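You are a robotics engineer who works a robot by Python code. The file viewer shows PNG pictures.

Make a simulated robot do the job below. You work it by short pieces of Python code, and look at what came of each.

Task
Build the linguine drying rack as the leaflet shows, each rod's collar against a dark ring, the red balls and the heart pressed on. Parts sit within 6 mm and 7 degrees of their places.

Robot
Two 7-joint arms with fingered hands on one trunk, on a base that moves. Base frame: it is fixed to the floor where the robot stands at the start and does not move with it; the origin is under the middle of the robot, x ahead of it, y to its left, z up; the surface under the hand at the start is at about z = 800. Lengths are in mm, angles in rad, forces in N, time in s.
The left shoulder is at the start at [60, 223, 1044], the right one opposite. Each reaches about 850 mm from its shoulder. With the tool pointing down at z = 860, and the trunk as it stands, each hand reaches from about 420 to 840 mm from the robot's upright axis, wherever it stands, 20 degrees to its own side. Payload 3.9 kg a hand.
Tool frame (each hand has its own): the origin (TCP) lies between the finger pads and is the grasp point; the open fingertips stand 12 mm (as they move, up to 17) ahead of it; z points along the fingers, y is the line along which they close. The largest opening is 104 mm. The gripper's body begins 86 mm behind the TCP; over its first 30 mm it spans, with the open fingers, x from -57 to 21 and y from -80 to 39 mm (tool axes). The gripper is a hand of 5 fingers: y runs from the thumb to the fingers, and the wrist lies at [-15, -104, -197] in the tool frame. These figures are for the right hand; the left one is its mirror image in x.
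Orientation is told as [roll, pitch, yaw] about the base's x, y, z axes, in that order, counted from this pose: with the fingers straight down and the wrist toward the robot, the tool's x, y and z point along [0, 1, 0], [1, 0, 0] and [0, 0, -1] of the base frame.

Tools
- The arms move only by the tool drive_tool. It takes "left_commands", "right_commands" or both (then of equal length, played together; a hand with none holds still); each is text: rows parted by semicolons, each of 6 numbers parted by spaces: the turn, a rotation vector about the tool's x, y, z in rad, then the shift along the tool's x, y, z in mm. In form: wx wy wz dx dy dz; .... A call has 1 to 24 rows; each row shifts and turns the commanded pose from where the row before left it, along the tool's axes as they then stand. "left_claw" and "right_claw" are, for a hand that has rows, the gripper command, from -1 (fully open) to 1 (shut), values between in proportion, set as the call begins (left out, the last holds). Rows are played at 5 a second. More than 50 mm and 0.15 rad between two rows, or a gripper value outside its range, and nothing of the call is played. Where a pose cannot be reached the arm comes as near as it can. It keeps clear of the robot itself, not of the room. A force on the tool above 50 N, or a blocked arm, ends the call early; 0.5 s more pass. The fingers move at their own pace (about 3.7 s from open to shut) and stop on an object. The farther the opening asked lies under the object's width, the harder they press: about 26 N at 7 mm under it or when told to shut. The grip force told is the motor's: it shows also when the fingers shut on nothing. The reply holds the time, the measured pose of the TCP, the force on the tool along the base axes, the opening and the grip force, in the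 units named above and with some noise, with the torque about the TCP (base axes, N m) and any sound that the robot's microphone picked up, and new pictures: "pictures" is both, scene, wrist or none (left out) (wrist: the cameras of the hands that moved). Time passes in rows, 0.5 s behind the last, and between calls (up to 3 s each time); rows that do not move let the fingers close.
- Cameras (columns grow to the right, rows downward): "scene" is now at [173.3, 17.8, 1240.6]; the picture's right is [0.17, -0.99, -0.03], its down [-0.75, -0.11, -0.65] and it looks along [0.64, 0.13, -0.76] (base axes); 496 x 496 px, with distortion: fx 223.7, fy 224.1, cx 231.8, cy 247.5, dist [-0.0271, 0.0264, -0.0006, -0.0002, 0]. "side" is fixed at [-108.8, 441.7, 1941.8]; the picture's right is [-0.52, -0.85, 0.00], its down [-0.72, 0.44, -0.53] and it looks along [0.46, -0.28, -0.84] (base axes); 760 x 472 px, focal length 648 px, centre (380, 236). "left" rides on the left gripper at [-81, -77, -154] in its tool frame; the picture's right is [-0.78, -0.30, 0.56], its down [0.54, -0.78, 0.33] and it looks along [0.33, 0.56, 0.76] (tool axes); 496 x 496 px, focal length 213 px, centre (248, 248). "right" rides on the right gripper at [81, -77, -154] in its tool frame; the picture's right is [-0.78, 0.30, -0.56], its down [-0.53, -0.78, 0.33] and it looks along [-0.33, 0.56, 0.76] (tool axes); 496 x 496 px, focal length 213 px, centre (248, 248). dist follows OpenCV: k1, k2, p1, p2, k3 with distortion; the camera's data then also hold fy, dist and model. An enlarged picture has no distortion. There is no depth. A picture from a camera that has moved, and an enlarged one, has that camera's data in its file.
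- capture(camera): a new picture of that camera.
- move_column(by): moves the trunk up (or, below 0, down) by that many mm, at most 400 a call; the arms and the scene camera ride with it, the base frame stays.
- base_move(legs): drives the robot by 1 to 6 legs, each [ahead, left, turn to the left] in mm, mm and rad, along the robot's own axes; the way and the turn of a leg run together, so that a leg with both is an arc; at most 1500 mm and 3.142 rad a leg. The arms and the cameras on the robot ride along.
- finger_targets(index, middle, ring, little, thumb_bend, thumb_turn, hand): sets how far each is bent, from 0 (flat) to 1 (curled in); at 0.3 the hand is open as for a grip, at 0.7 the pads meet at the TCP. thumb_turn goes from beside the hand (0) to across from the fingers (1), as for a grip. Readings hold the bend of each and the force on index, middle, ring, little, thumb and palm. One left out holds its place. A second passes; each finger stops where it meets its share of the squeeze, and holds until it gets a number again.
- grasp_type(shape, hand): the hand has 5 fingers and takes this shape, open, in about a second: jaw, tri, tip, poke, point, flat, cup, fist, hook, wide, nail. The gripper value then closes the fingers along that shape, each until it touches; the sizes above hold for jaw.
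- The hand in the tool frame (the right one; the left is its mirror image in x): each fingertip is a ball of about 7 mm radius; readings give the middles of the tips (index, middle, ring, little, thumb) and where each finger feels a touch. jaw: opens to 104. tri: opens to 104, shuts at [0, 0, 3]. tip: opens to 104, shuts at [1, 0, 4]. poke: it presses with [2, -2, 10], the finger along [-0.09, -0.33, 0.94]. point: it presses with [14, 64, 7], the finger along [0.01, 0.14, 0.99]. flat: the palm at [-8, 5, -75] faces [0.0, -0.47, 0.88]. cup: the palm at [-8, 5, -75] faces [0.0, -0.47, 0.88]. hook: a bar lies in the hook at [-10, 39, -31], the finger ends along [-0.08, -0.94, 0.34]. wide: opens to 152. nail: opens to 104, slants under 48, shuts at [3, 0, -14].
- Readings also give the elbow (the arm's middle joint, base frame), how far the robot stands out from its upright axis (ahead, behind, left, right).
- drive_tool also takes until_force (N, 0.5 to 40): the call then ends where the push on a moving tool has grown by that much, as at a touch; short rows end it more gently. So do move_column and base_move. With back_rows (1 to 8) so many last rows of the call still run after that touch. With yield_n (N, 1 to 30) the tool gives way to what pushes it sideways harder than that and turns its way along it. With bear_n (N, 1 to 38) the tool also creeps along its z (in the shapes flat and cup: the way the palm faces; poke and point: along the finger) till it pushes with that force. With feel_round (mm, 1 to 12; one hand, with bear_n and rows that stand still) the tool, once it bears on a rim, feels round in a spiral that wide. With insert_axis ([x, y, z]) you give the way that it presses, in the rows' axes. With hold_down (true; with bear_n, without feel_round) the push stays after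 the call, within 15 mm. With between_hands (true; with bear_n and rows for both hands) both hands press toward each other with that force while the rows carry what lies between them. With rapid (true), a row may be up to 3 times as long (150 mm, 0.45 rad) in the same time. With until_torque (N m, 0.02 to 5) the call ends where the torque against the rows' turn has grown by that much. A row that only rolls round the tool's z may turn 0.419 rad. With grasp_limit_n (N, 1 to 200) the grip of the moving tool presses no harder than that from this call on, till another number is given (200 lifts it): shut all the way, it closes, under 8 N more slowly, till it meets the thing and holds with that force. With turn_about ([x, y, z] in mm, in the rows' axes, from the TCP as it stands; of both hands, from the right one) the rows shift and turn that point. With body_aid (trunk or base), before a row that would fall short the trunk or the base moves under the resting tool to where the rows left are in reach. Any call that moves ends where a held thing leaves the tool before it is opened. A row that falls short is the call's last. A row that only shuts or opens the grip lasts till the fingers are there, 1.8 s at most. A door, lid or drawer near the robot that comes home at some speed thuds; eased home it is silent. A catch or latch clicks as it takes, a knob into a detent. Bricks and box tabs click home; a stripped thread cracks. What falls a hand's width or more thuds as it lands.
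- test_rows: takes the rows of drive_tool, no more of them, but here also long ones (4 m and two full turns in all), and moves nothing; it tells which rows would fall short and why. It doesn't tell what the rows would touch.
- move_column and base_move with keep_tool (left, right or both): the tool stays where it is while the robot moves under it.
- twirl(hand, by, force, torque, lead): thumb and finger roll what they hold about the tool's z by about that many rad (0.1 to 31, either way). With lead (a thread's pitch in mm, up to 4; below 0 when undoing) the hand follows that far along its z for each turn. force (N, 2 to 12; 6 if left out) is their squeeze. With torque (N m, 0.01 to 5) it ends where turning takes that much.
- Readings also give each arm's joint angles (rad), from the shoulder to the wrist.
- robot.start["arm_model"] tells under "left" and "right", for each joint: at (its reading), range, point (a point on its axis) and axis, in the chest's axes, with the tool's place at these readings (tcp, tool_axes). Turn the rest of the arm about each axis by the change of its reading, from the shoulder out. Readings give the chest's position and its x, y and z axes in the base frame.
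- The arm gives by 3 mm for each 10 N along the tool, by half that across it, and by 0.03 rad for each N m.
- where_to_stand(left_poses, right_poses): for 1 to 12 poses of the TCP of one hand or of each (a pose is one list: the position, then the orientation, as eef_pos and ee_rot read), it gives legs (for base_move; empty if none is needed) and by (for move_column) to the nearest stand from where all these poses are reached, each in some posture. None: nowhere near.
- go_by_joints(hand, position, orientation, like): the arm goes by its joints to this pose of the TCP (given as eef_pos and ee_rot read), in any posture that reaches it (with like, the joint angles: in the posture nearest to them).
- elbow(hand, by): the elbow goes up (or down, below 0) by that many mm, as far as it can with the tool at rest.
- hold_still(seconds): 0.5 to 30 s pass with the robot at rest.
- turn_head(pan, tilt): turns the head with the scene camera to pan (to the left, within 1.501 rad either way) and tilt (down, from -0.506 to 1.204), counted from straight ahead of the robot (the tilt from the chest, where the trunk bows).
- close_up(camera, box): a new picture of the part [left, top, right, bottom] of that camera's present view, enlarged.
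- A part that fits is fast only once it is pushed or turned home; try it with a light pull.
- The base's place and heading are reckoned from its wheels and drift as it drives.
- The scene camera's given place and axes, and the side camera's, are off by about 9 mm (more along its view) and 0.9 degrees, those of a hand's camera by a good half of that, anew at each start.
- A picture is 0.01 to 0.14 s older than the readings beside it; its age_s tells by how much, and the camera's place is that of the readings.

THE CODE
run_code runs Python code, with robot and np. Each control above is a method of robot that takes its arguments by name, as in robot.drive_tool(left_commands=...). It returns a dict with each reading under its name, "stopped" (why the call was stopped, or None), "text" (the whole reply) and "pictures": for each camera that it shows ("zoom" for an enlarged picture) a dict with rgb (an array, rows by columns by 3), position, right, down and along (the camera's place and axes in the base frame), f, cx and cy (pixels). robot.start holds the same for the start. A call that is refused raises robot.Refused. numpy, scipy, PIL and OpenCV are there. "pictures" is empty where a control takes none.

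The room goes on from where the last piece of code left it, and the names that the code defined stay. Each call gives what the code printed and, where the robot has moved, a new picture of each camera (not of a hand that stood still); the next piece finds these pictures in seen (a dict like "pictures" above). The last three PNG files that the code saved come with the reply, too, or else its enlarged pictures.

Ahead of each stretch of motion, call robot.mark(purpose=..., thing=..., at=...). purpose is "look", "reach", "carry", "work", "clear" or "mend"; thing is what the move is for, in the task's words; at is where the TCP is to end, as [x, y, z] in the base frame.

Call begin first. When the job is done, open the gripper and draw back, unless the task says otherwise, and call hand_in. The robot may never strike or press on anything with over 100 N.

Request:
begin()

```text
The code runs in /workdir/runs/start0.
clock: 0.0
left_eef_pos: [384.8, 334.1, 1025.7]
left_ee_rot: [-0.003, 0.002, 0.002]
left_force: [-0.5, -0.1, 0.5]
left_torque: [0.01, -0.02, -0.01]
left_grip_width: 103.5
left_grip_force: 0.1
left_shape: jaw
left_bend: [0.3, 0.3, 0.3, 0.3, 0.3, 0.97]
left_finger forces: [0.1, 0.0, 0.0, 0.0, 0.1, 0.1]
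left_fingertips: [[-6.0, 57.5, 3.1], [11.0, 59.4, 4.0], [27.9, 59.6, 0.2], [42.3, 56.7, -18.8], [0.1, -58.9, 1.5]]
left_joint angles: [1.26, 1.229, -0.218, 2.251, 1.471, -1.948, 0.773]
left_elbow: [169.4, 529.5, 1006.1]
right_eef_pos: [592.1, -89.8, 1075.4]
right_ee_rot: [0.0, 0.002, 0.001]
right_force: [0.1, -0.4, 0.2]
right_torque: [0.01, 0.0, 0.03]
right_grip_width: 103.8
right_grip_force: 0.0
right_shape: jaw
right_bend: [0.3, 0.3, 0.3, 0.3, 0.3, 0.97]
right_finger forces: [0.0, 0.1, 0.0, 0.1, 0.0, 0.0]
right_fingertips: [[5.7, 57.2, 2.3], [-10.6, 59.1, 4.2], [-28.8, 59.4, -0.4], [-42.7, 57.5, -18.9], [-0.1, -59.2, 1.9]]
right_joint angles: [1.976, 0.403, -1.152, 1.45, -1.986, 1.751, -2.213]
right_elbow: [361.4, -336.0, 1120.5]
trunk travel left (down, up): [-169.0, 223.0]
robot x, y, heading: [-1.2, -0.1, -0.003]
stands out: [669.0, 426.0, 610.0, 411.0]
chest position: [22.6, 1.4, 1049.3]
chest axes: [[0.9841, -0.0002, -0.1779], [0.0, 1.0, -0.0013], [0.1779, 0.0012, 0.9841]]
head pan, tilt: [0.171, 0.684]
at 0 s; pictures: scene, right, left, side
```

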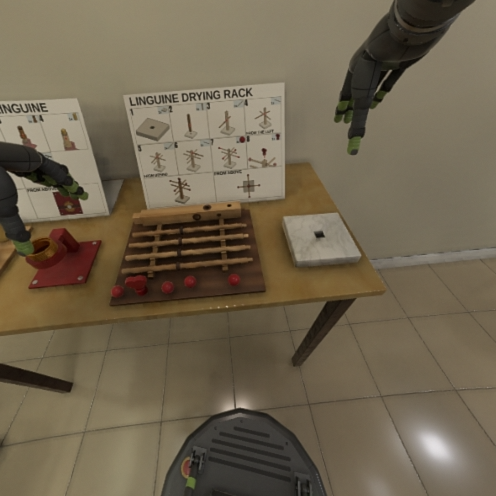

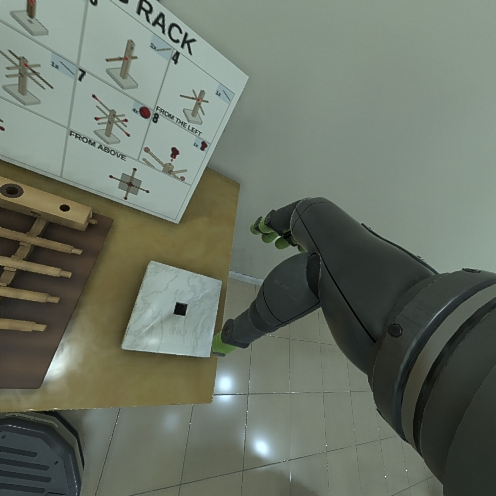

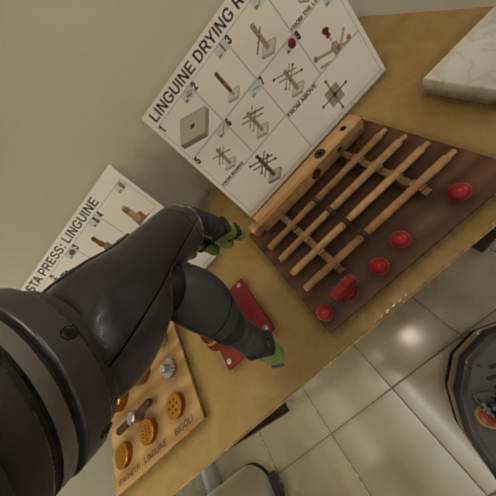

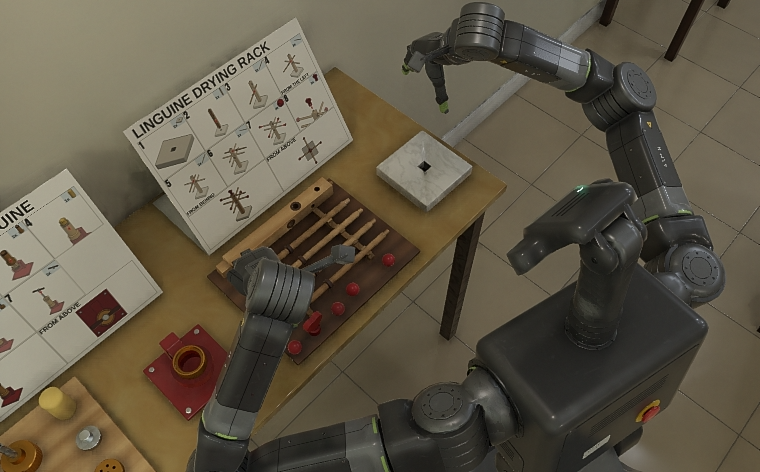

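```python
from PIL import Image
import cv2
def sv(p,name,scale=1):
    im=Image.fromarray(p['rgb'] if isinstance(p,dict) else p)
    if scale!=1: im=im.resize((int(im.width*scale),int(im.height*scale)),Image.LANCZOS)
    im.save(name)
r=robot.close_up(camera='scene',box=[120,70,290,215])
print(r['text'])
z=r['pictures']['zoom']; print({k:v for k,v in z.items() if k!='rgb'}, z['rgb'].shape)
sv(z,'a.png',2)
r=robot.close_up(camera='side',box=[120,10,360,255]); z=r['pictures']['zoom']; sv(z,'b.png',2);print(z['rgb'].shape)
print(robot.start.keys())
print(robot.start['arm_model'])
```

```text
2.90 times; it has an f, cx and cy of its own
{'position': array([ 173.3,   17.8, 1240.6]), 'right': array([ 0.1679, -0.9854, -0.0291]), 'down': array([-0.751 , -0.1087, -0.6513]), 'along': array([ 0.6386,  0.1312, -0.7583]), 'f': 648.7, 'cx': 326.0, 'cy': 553.1, 'age_s': 0.027} (496, 496, 3)
(472, 760, 3)
dict_keys(['stopped', 'text', 'clock', 'left_eef_pos', 'left_ee_rot', 'left_force', 'left_torque', 'left_grip_width', 'left_grip_force', 'left_shape', 'left_bend', 'left_finger forces', 'left_fingertips', 'left_joint angles', 'left_elbow', 'right_eef_pos', 'right_ee_rot', 'right_force', 'right_torque', 'right_grip_width', 'right_grip_force', 'right_shape', 'right_bend', 'right_finger forces', 'right_fingertips', 'right_joint angles', 'right_elbow', 'trunk travel left (down, up)', 'robot x, y, heading', 'stands out', 'chest position', 'chest axes', 'head pan, tilt', 'pictures', 'arm_model'])
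{'left': {'at': [1.25978, 1.22924, -0.21834, 2.25078, 1.47061, -1.94796, 0.77336], 'range': [[-1.15192, 2.96706], [-0.40143, 2.56563], [-2.56563, 2.56563], [0.03491, 2.51327], [-2.86234, 2.86234], [-2.00713, 2.00713], [-3.00197, 3.00197]], 'point': [[38.0, 152.2, 0.6], [38.0, 221.7, 0.7], [69.3, 314.4, -9.2], [152.2, 529.0, -15.0], [181.0, 479.9, 65.8], [218.3, 346.3, 217.5], [258.7, 346.3, 180.2]], 'axis': [[0.0002, -1.0, -0.0012], [0.3044, -0.0011, 0.9526], [-0.3188, -0.9425, 0.1008], [0.8104, -0.3262, -0.4867], [-0.1818, 0.6498, -0.7381], [-0.4731, -0.7158, -0.5136], [-0.7345, -0.0014, 0.6786]], 'slides': [False, False, False, False, False, False, False], 'tcp': [356.3, 331.6, 42.1], 'tool_axes': [[-0.0012, 1.0, 0.0008], [0.984, 0.0011, 0.1782], [0.1782, 0.001, -0.984]]}, 'right': {'at': [1.97571, 0.40282, -1.15262, 1.45054, -1.98688, 1.75074, -2.21343], 'range': [[-1.15192, 2.96706], [-0.40143, 2.56563], [-2.56563, 2.56563], [0.03491, 2.51327], [-2.86234, 2.86234], [-2.00713, 2.00713], [-3.00197, 3.00197]], 'point': [[38.0, -154.9, 0.2], [38.1, -224.4, 0.1], [121.1, -262.9, 35.8], [318.2, -336.1, 129.5], [360.6, -269.8, 189.2], [415.8, -107.9, 303.5], [456.2, -107.9, 266.1]], 'axis': [[0.0002, -1.0, -0.0012], [0.3955, 0.0012, -0.9184], [0.845, -0.3924, 0.3634], [-0.5076, -0.3747, 0.7758], [0.2683, 0.7869, 0.5556], [-0.5436, 0.5999, -0.587], [0.7344, 0.0014, -0.6787]], 'slides': [False, False, False, False, False, False, False], 'tcp': [553.6, -92.6, 128.0], 'tool_axes': [[-0.0005, 1.0, 0.0015], [0.984, 0.0002, 0.1781], [0.1781, 0.0015, -0.984]]}}
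at 0 s; pictures: a.png, b.png
```

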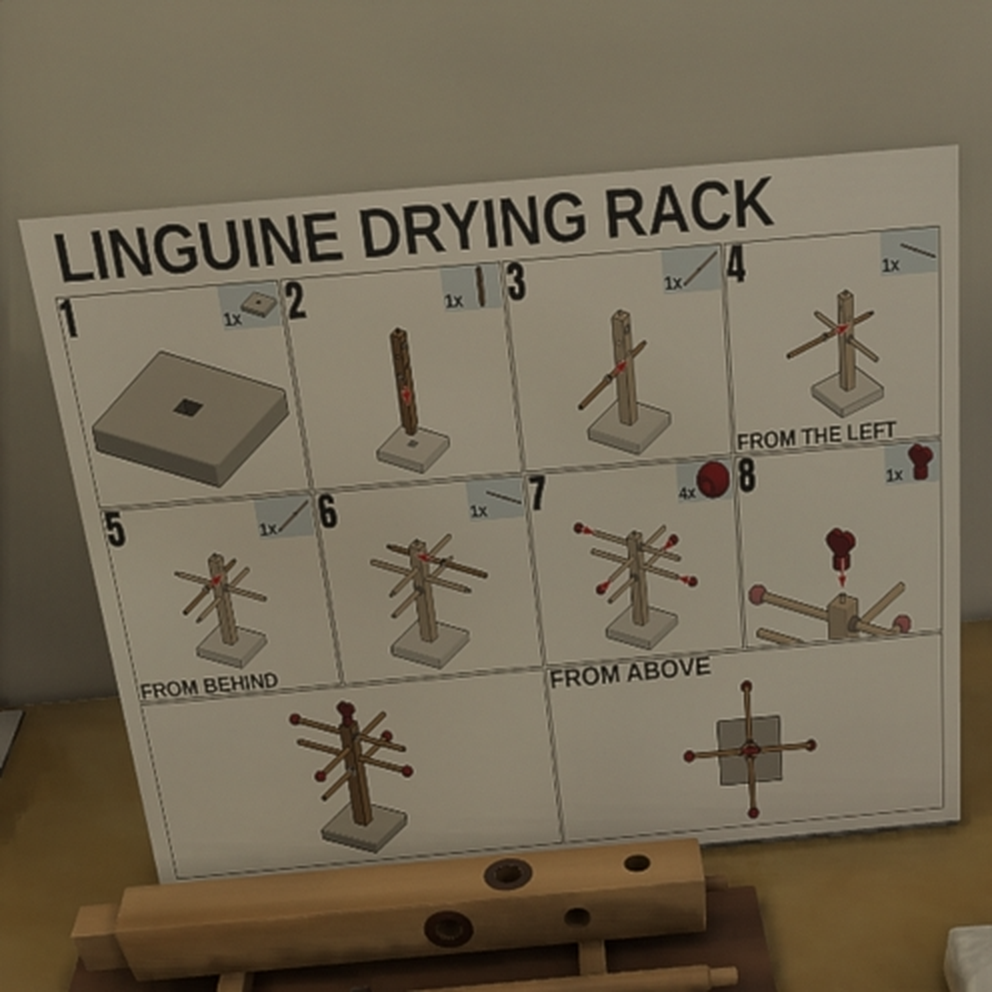

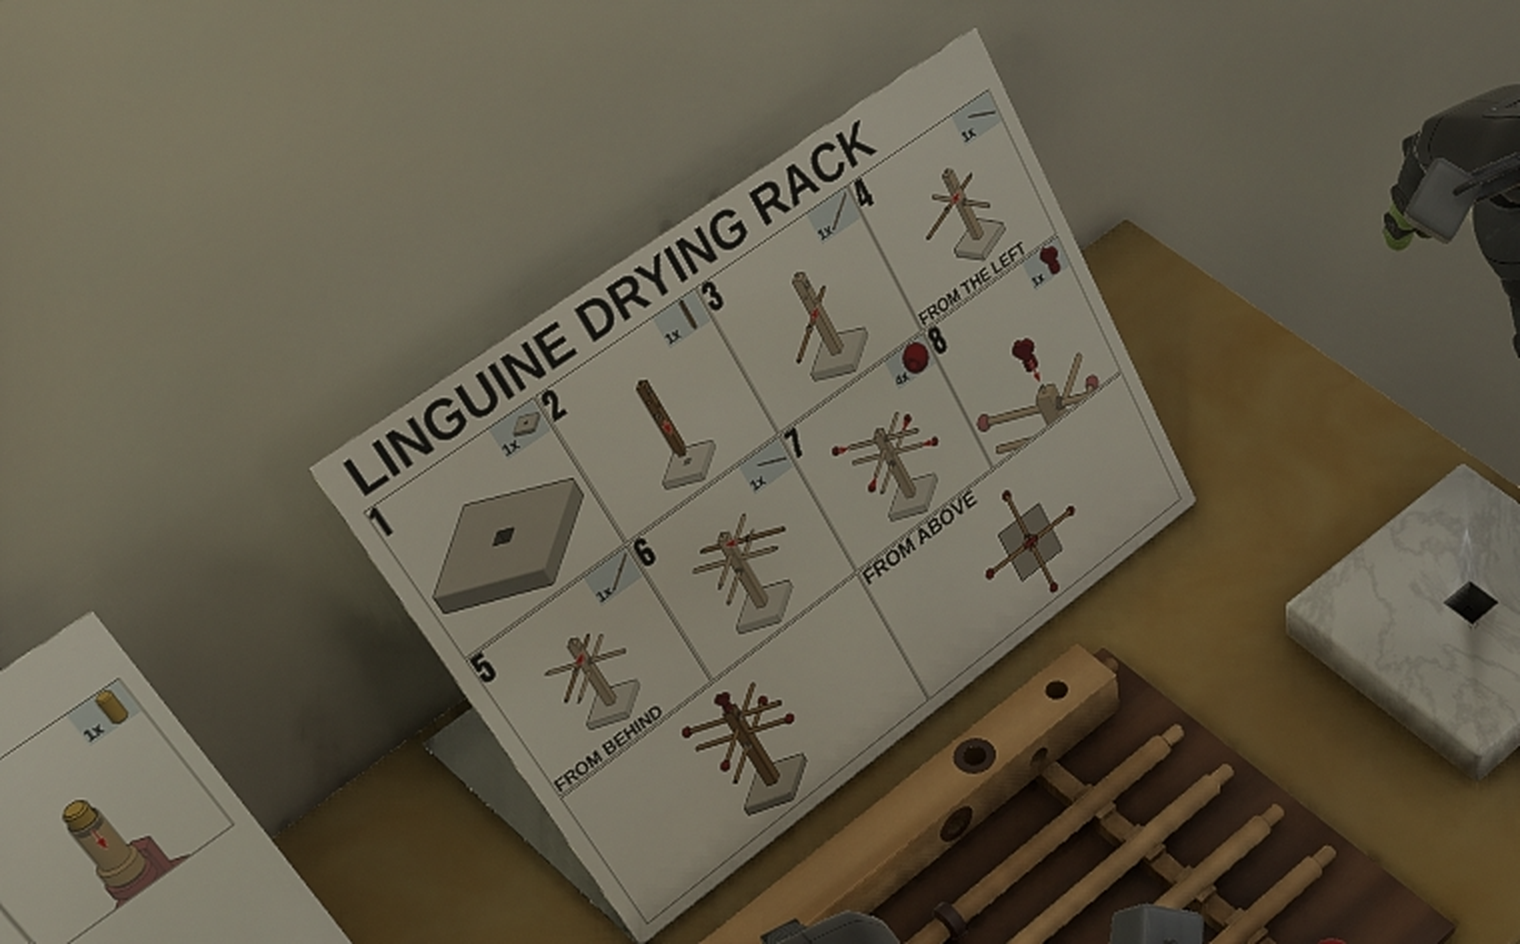

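```python
def zoom(cam,box):
    r=robot.close_up(camera=cam,box=[int(b) for b in box]); return r['pictures']['zoom']
def zc(cam,cx,cy,half):
    return zoom(cam,[cx-half,cy-half,cx+half,cy+half])
def grid(ims,cols,name,scale=1):
    ims=[i['rgb'] if isinstance(i,dict) else i for i in ims]
    h=max(i.shape[0] for i in ims); w=max(i.shape[1] for i in ims)
    rows=(len(ims)+cols-1)//cols
    G=np.zeros((rows*h,cols*w,3),np.uint8)
    for k,i in enumerate(ims):
        G[(k//cols)*h:(k//cols)*h+i.shape[0],(k%cols)*w:(k%cols)*w+i.shape[1]]=i
    sv(G,name,scale)
a=zoom('side',[190,70,290,140]); b=zoom('side',[240,35,340,105]); c=zoom('side',[170,135,270,205]); d=zoom('side',[245,85,345,155])
grid([a,b,c,d],2,'a.png',1.2)
a=zoom('side',[195,165,295,235]); b=zoom('side',[260,115,360,185])
grid([a,b],2,'b.png',1.2)
z=zoom('scene',[100,185,280,315]); sv(z,'c.png',2.5)
```

```text
at 0 s; pictures: a.png, b.png, c.png
```

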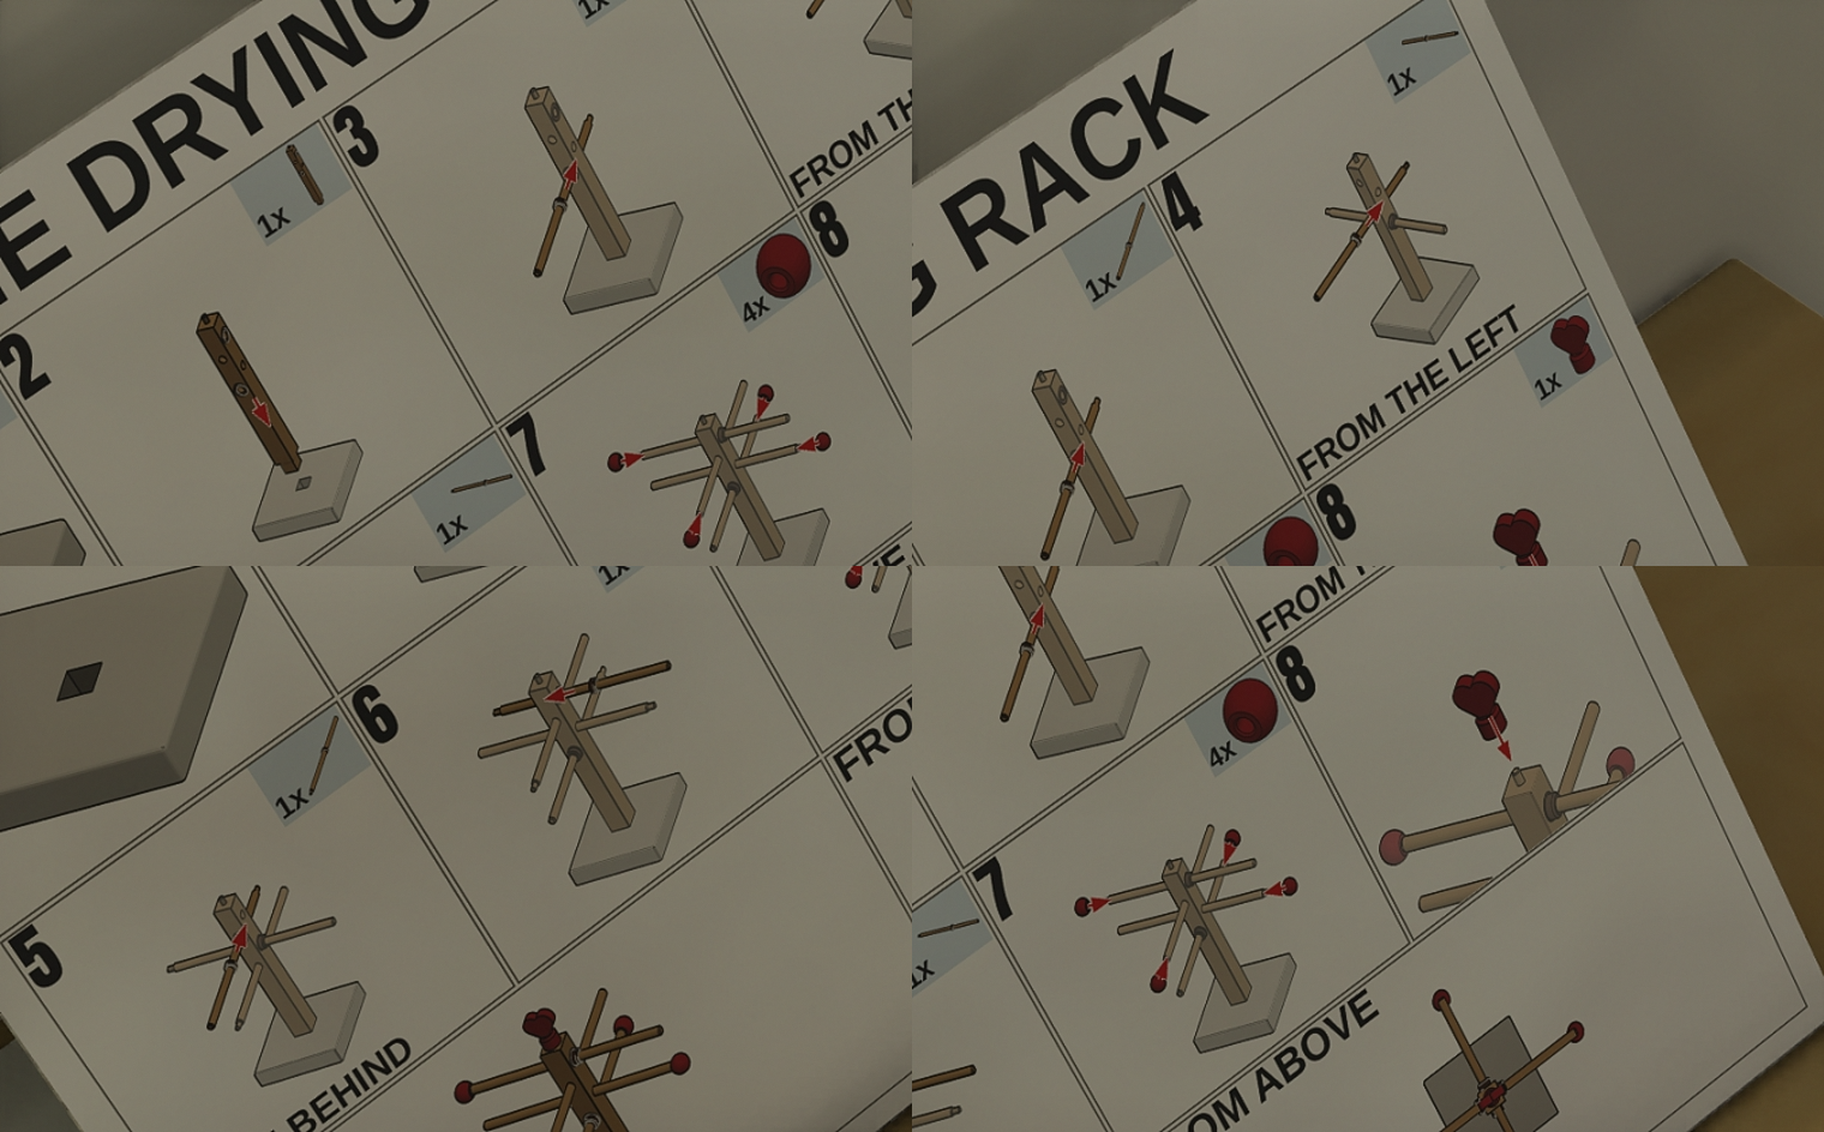

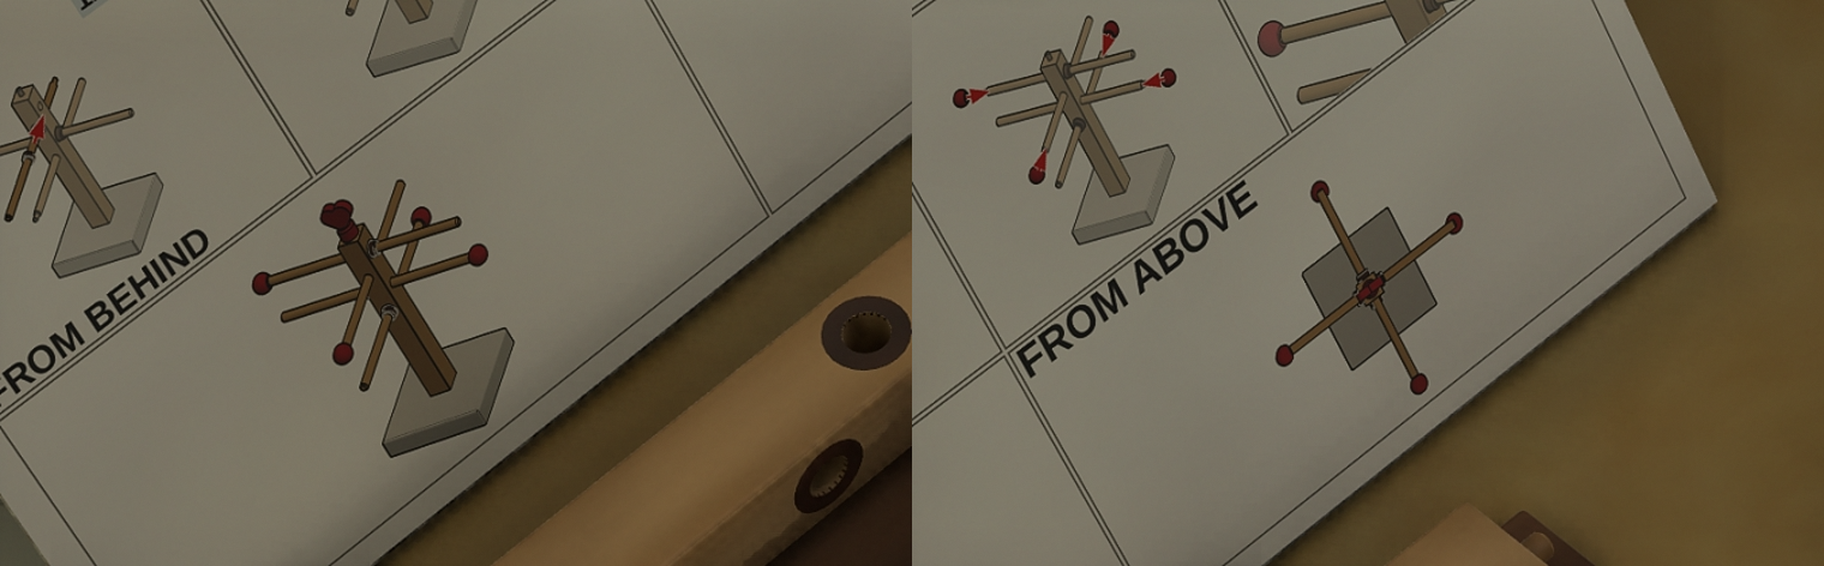

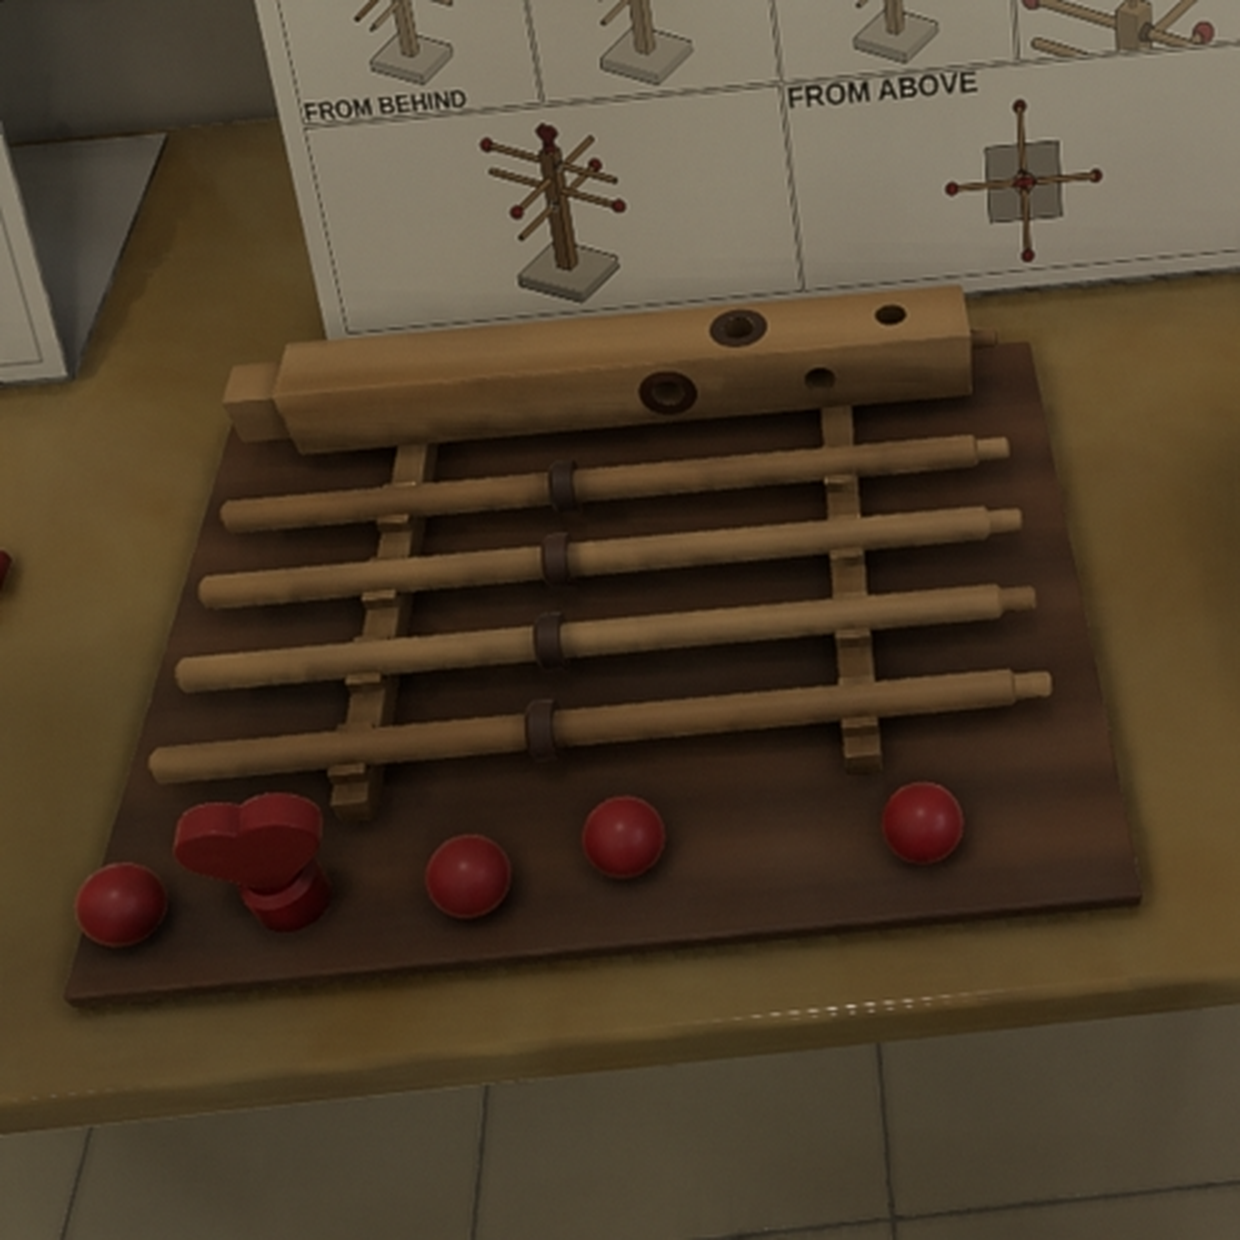

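```python
def cam(p):
    R=np.stack([p['right'],p['down'],p['along']],1).astype(float)
    u,s,vt=np.linalg.svd(R); R=u@vt
    return np.array(p['position'],float),R
def ray(p,u,v):
    c,R=cam(p); d=R@np.array([(u-p['cx'])/p['f'],(v-p['cy'])/p.get('fy',p['f']),1.]); return c,d/np.linalg.norm(d)
def onz(p,u,v,z):
    c,d=ray(p,u,v); return c+d*(z-c[2])/d[2]
def proj(p,X):
    c,R=cam(p); q=(np.asarray(X,float)-c)@R
    return np.stack([p['cx']+p['f']*q[...,0]/q[...,2],p['cy']+p.get('fy',p['f'])*q[...,1]/q[...,2]],-1)
def tri(obs):
    A=np.zeros((3,3));b=np.zeros(3);L=[]
    for p,u,v in obs:
        c,d=ray(p,u,v);M=np.eye(3)-np.outer(d,d);A+=M;b+=M@c;L.append((c,M))
    X=np.linalg.solve(A,b); return X,[float(np.linalg.norm(M@(X-c))) for c,M in L]
np.set_printoptions(precision=2,suppress=True,linewidth=160)
Z={}
Z['sc_base']=zoom('scene',[270,185,380,295])
Z['sd_base']=zoom('side',[355,120,515,220])
Z['r_base']=zoom('right',[105,240,245,380])
sv(Z['sc_base'],'a.png',2);sv(Z['sd_base'],'b.png',2);sv(Z['r_base'],'c.png',2)
for k in Z: print(k,{a:b for a,b in Z[k].items() if a!='rgb'})
```

```text
sc_base {'position': array([ 173.3,   17.8, 1240.6]), 'right': array([ 0.17, -0.99, -0.03]), 'down': array([-0.75, -0.11, -0.65]), 'along': array([ 0.64,  0.13, -0.76]), 'f': 998.5, 'cx': -170.6, 'cy': 281.3, 'age_s': 0.027}
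sd_base {'position': array([-108.8,  441.7, 1941.8]), 'right': array([-0.52, -0.85,  0.  ]), 'down': array([-0.72,  0.44, -0.53]), 'along': array([ 0.46, -0.28, -0.84]), 'f': 3060.5, 'cx': 120.4, 'cy': 547.5, 'age_s': 0.042}
r_base {'position': array([ 515.8,   -9.2, 1229. ]), 'right': array([ 0.3 , -0.78,  0.56]), 'down': array([-0.78, -0.54, -0.33]), 'along': array([ 0.56, -0.33, -0.76]), 'f': 754.8, 'cx': 506.6, 'cy': 28.3, 'age_s': 0.023}
at 0 s; pictures: a.png, b.png, c.png
```

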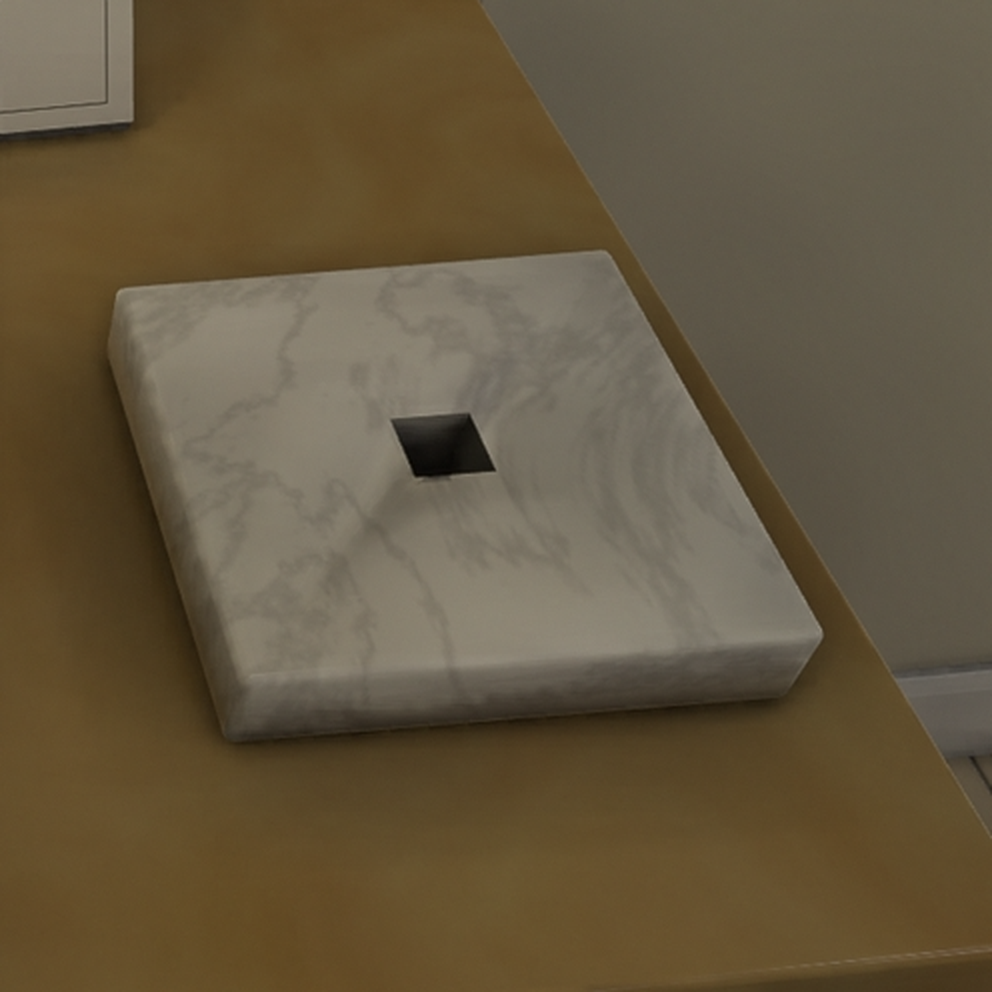

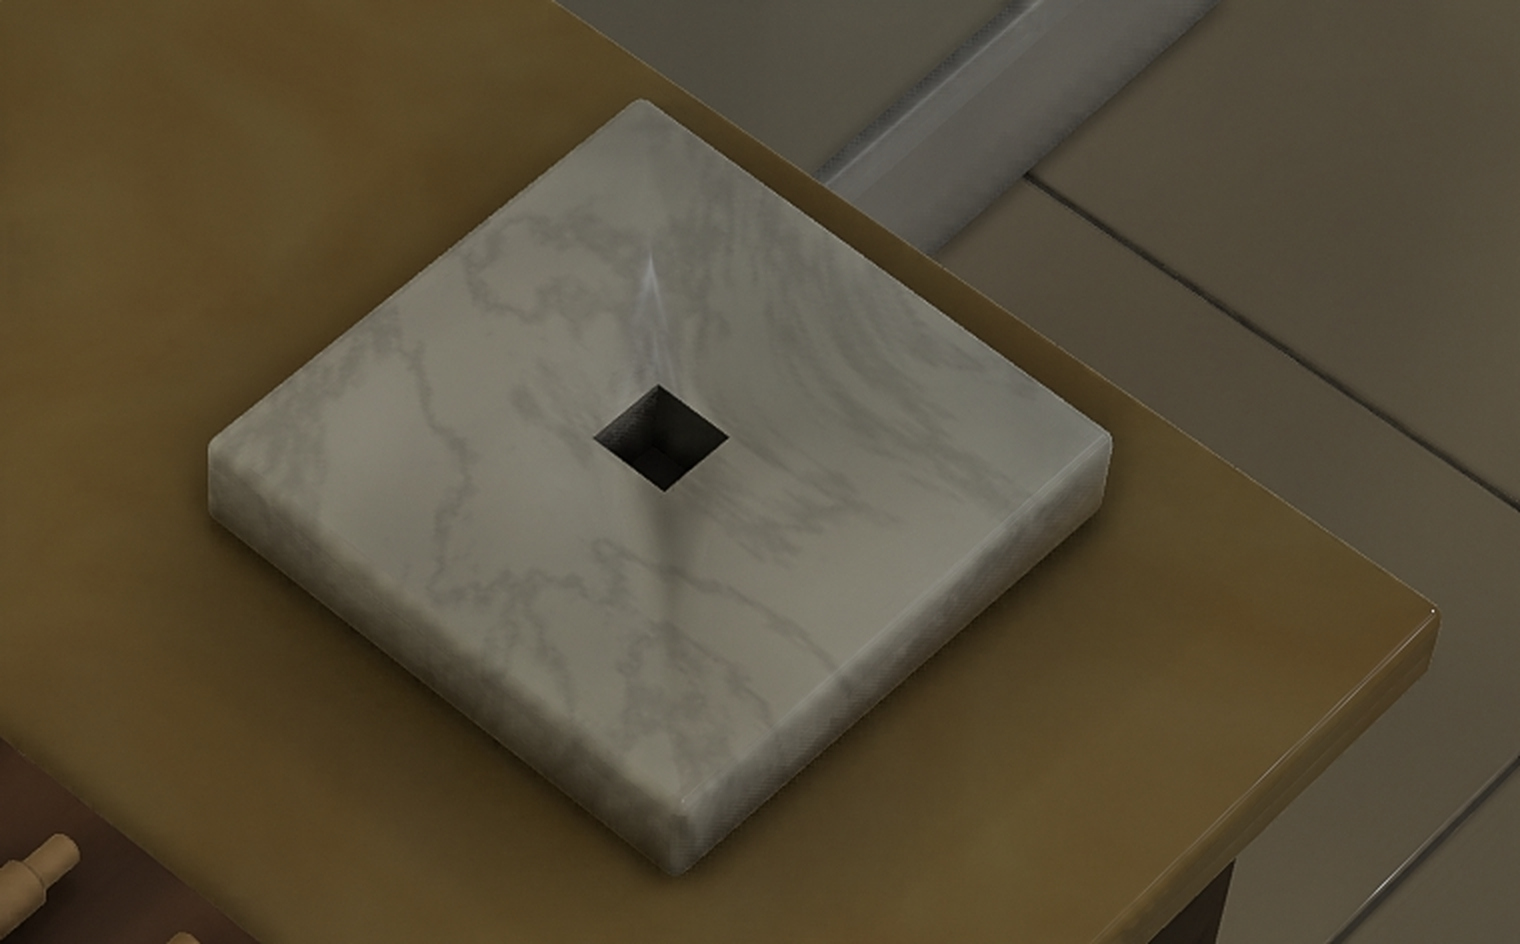

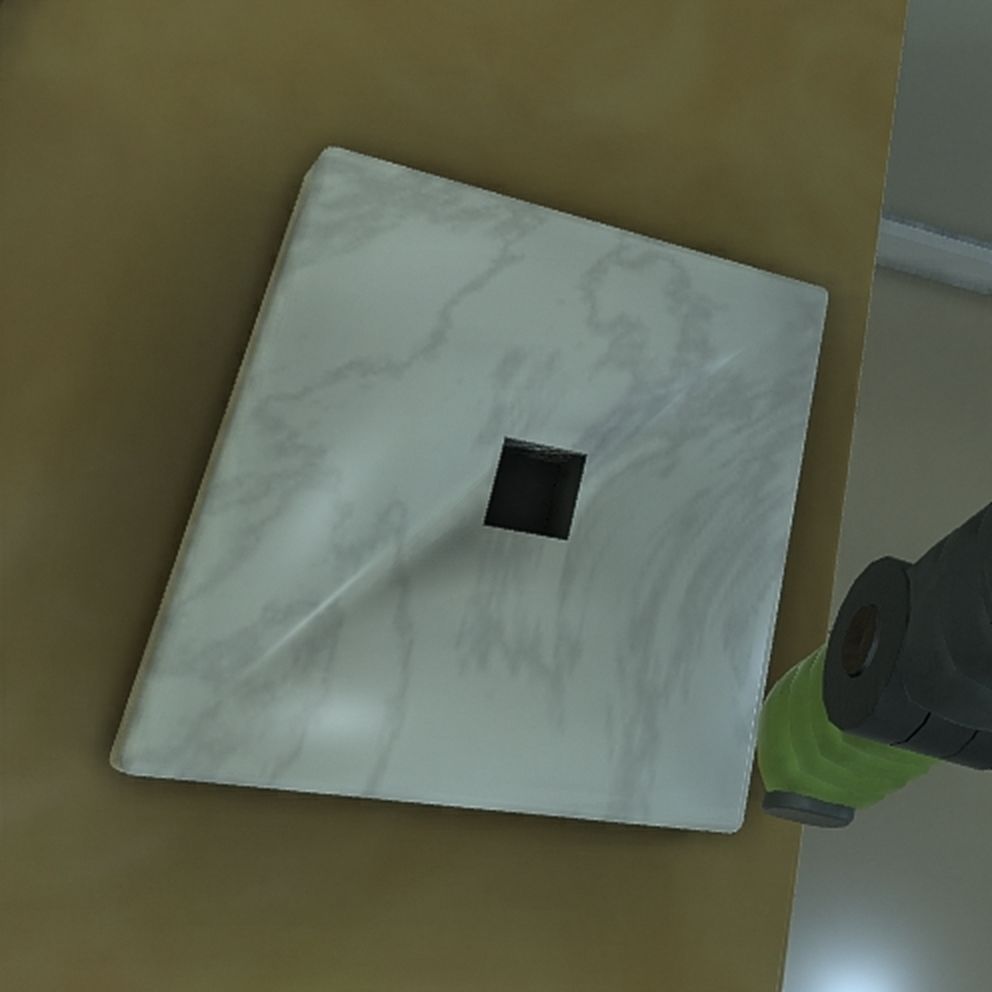

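```python
Z['sc_tray']=z
Z['sd_tray']=zoom('side',[195,165,435,375])
Z['l_tray']=zoom('left',[240,90,496,346])
Z['r_tray']=zoom('right',[0,165,240,405])
sv(Z['sd_tray'],'a.png',2);sv(Z['l_tray'],'b.png',2);sv(Z['r_tray'],'c.png',2)
for k in Z: print(k,{a:b for a,b in Z[k].items() if a!='rgb'})
```

```text
sc_base {'position': array([ 173.3,   17.8, 1240.6]), 'right': array([ 0.17, -0.99, -0.03]), 'down': array([-0.75, -0.11, -0.65]), 'along': array([ 0.64,  0.13, -0.76]), 'f': 998.5, 'cx': -170.6, 'cy': 281.3, 'age_s': 0.027}
sd_base {'position': array([-108.8,  441.7, 1941.8]), 'right': array([-0.52, -0.85,  0.  ]), 'down': array([-0.72,  0.44, -0.53]), 'along': array([ 0.46, -0.28, -0.84]), 'f': 3060.5, 'cx': 120.4, 'cy': 547.5, 'age_s': 0.042}
r_base {'position': array([ 515.8,   -9.2, 1229. ]), 'right': array([ 0.3 , -0.78,  0.56]), 'down': array([-0.78, -0.54, -0.33]), 'along': array([ 0.56, -0.33, -0.76]), 'f': 754.8, 'cx': 506.6, 'cy': 28.3, 'age_s': 0.023}
sc_tray {'position': array([ 173.3,   17.8, 1240.6]), 'right': array([ 0.17, -0.99, -0.03]), 'down': array([-0.75, -0.11, -0.65]), 'along': array([ 0.64,  0.13, -0.76]), 'f': 612.7, 'cx': 363.3, 'cy': 240.7, 'age_s': 0.027}
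sd_tray {'position': array([-108.8,  441.7, 1941.8]), 'right': array([-0.52, -0.85,  0.  ]), 'down': array([-0.72,  0.44, -0.53]), 'along': array([ 0.46, -0.28, -0.84]), 'f': 1457.4, 'cx': 526.1, 'cy': 159.6, 'age_s': 0.042}
l_tray {'position': array([ 306.5,  253.4, 1179.6]), 'right': array([-0.3 , -0.78, -0.56]), 'down': array([-0.78,  0.53, -0.33]), 'along': array([ 0.56,  0.33, -0.76]), 'f': 412.8, 'cx': 15.5, 'cy': 306.1, 'age_s': 0.044}
r_tray {'position': array([ 515.8,   -9.2, 1229. ]), 'right': array([ 0.3 , -0.78,  0.56]), 'down': array([-0.78, -0.54, -0.33]), 'along': array([ 0.56, -0.33, -0.76]), 'f': 440.3, 'cx': 512.5, 'cy': 171.5, 'age_s': 0.023}
at 0 s; pictures: a.png, b.png, c.png
```

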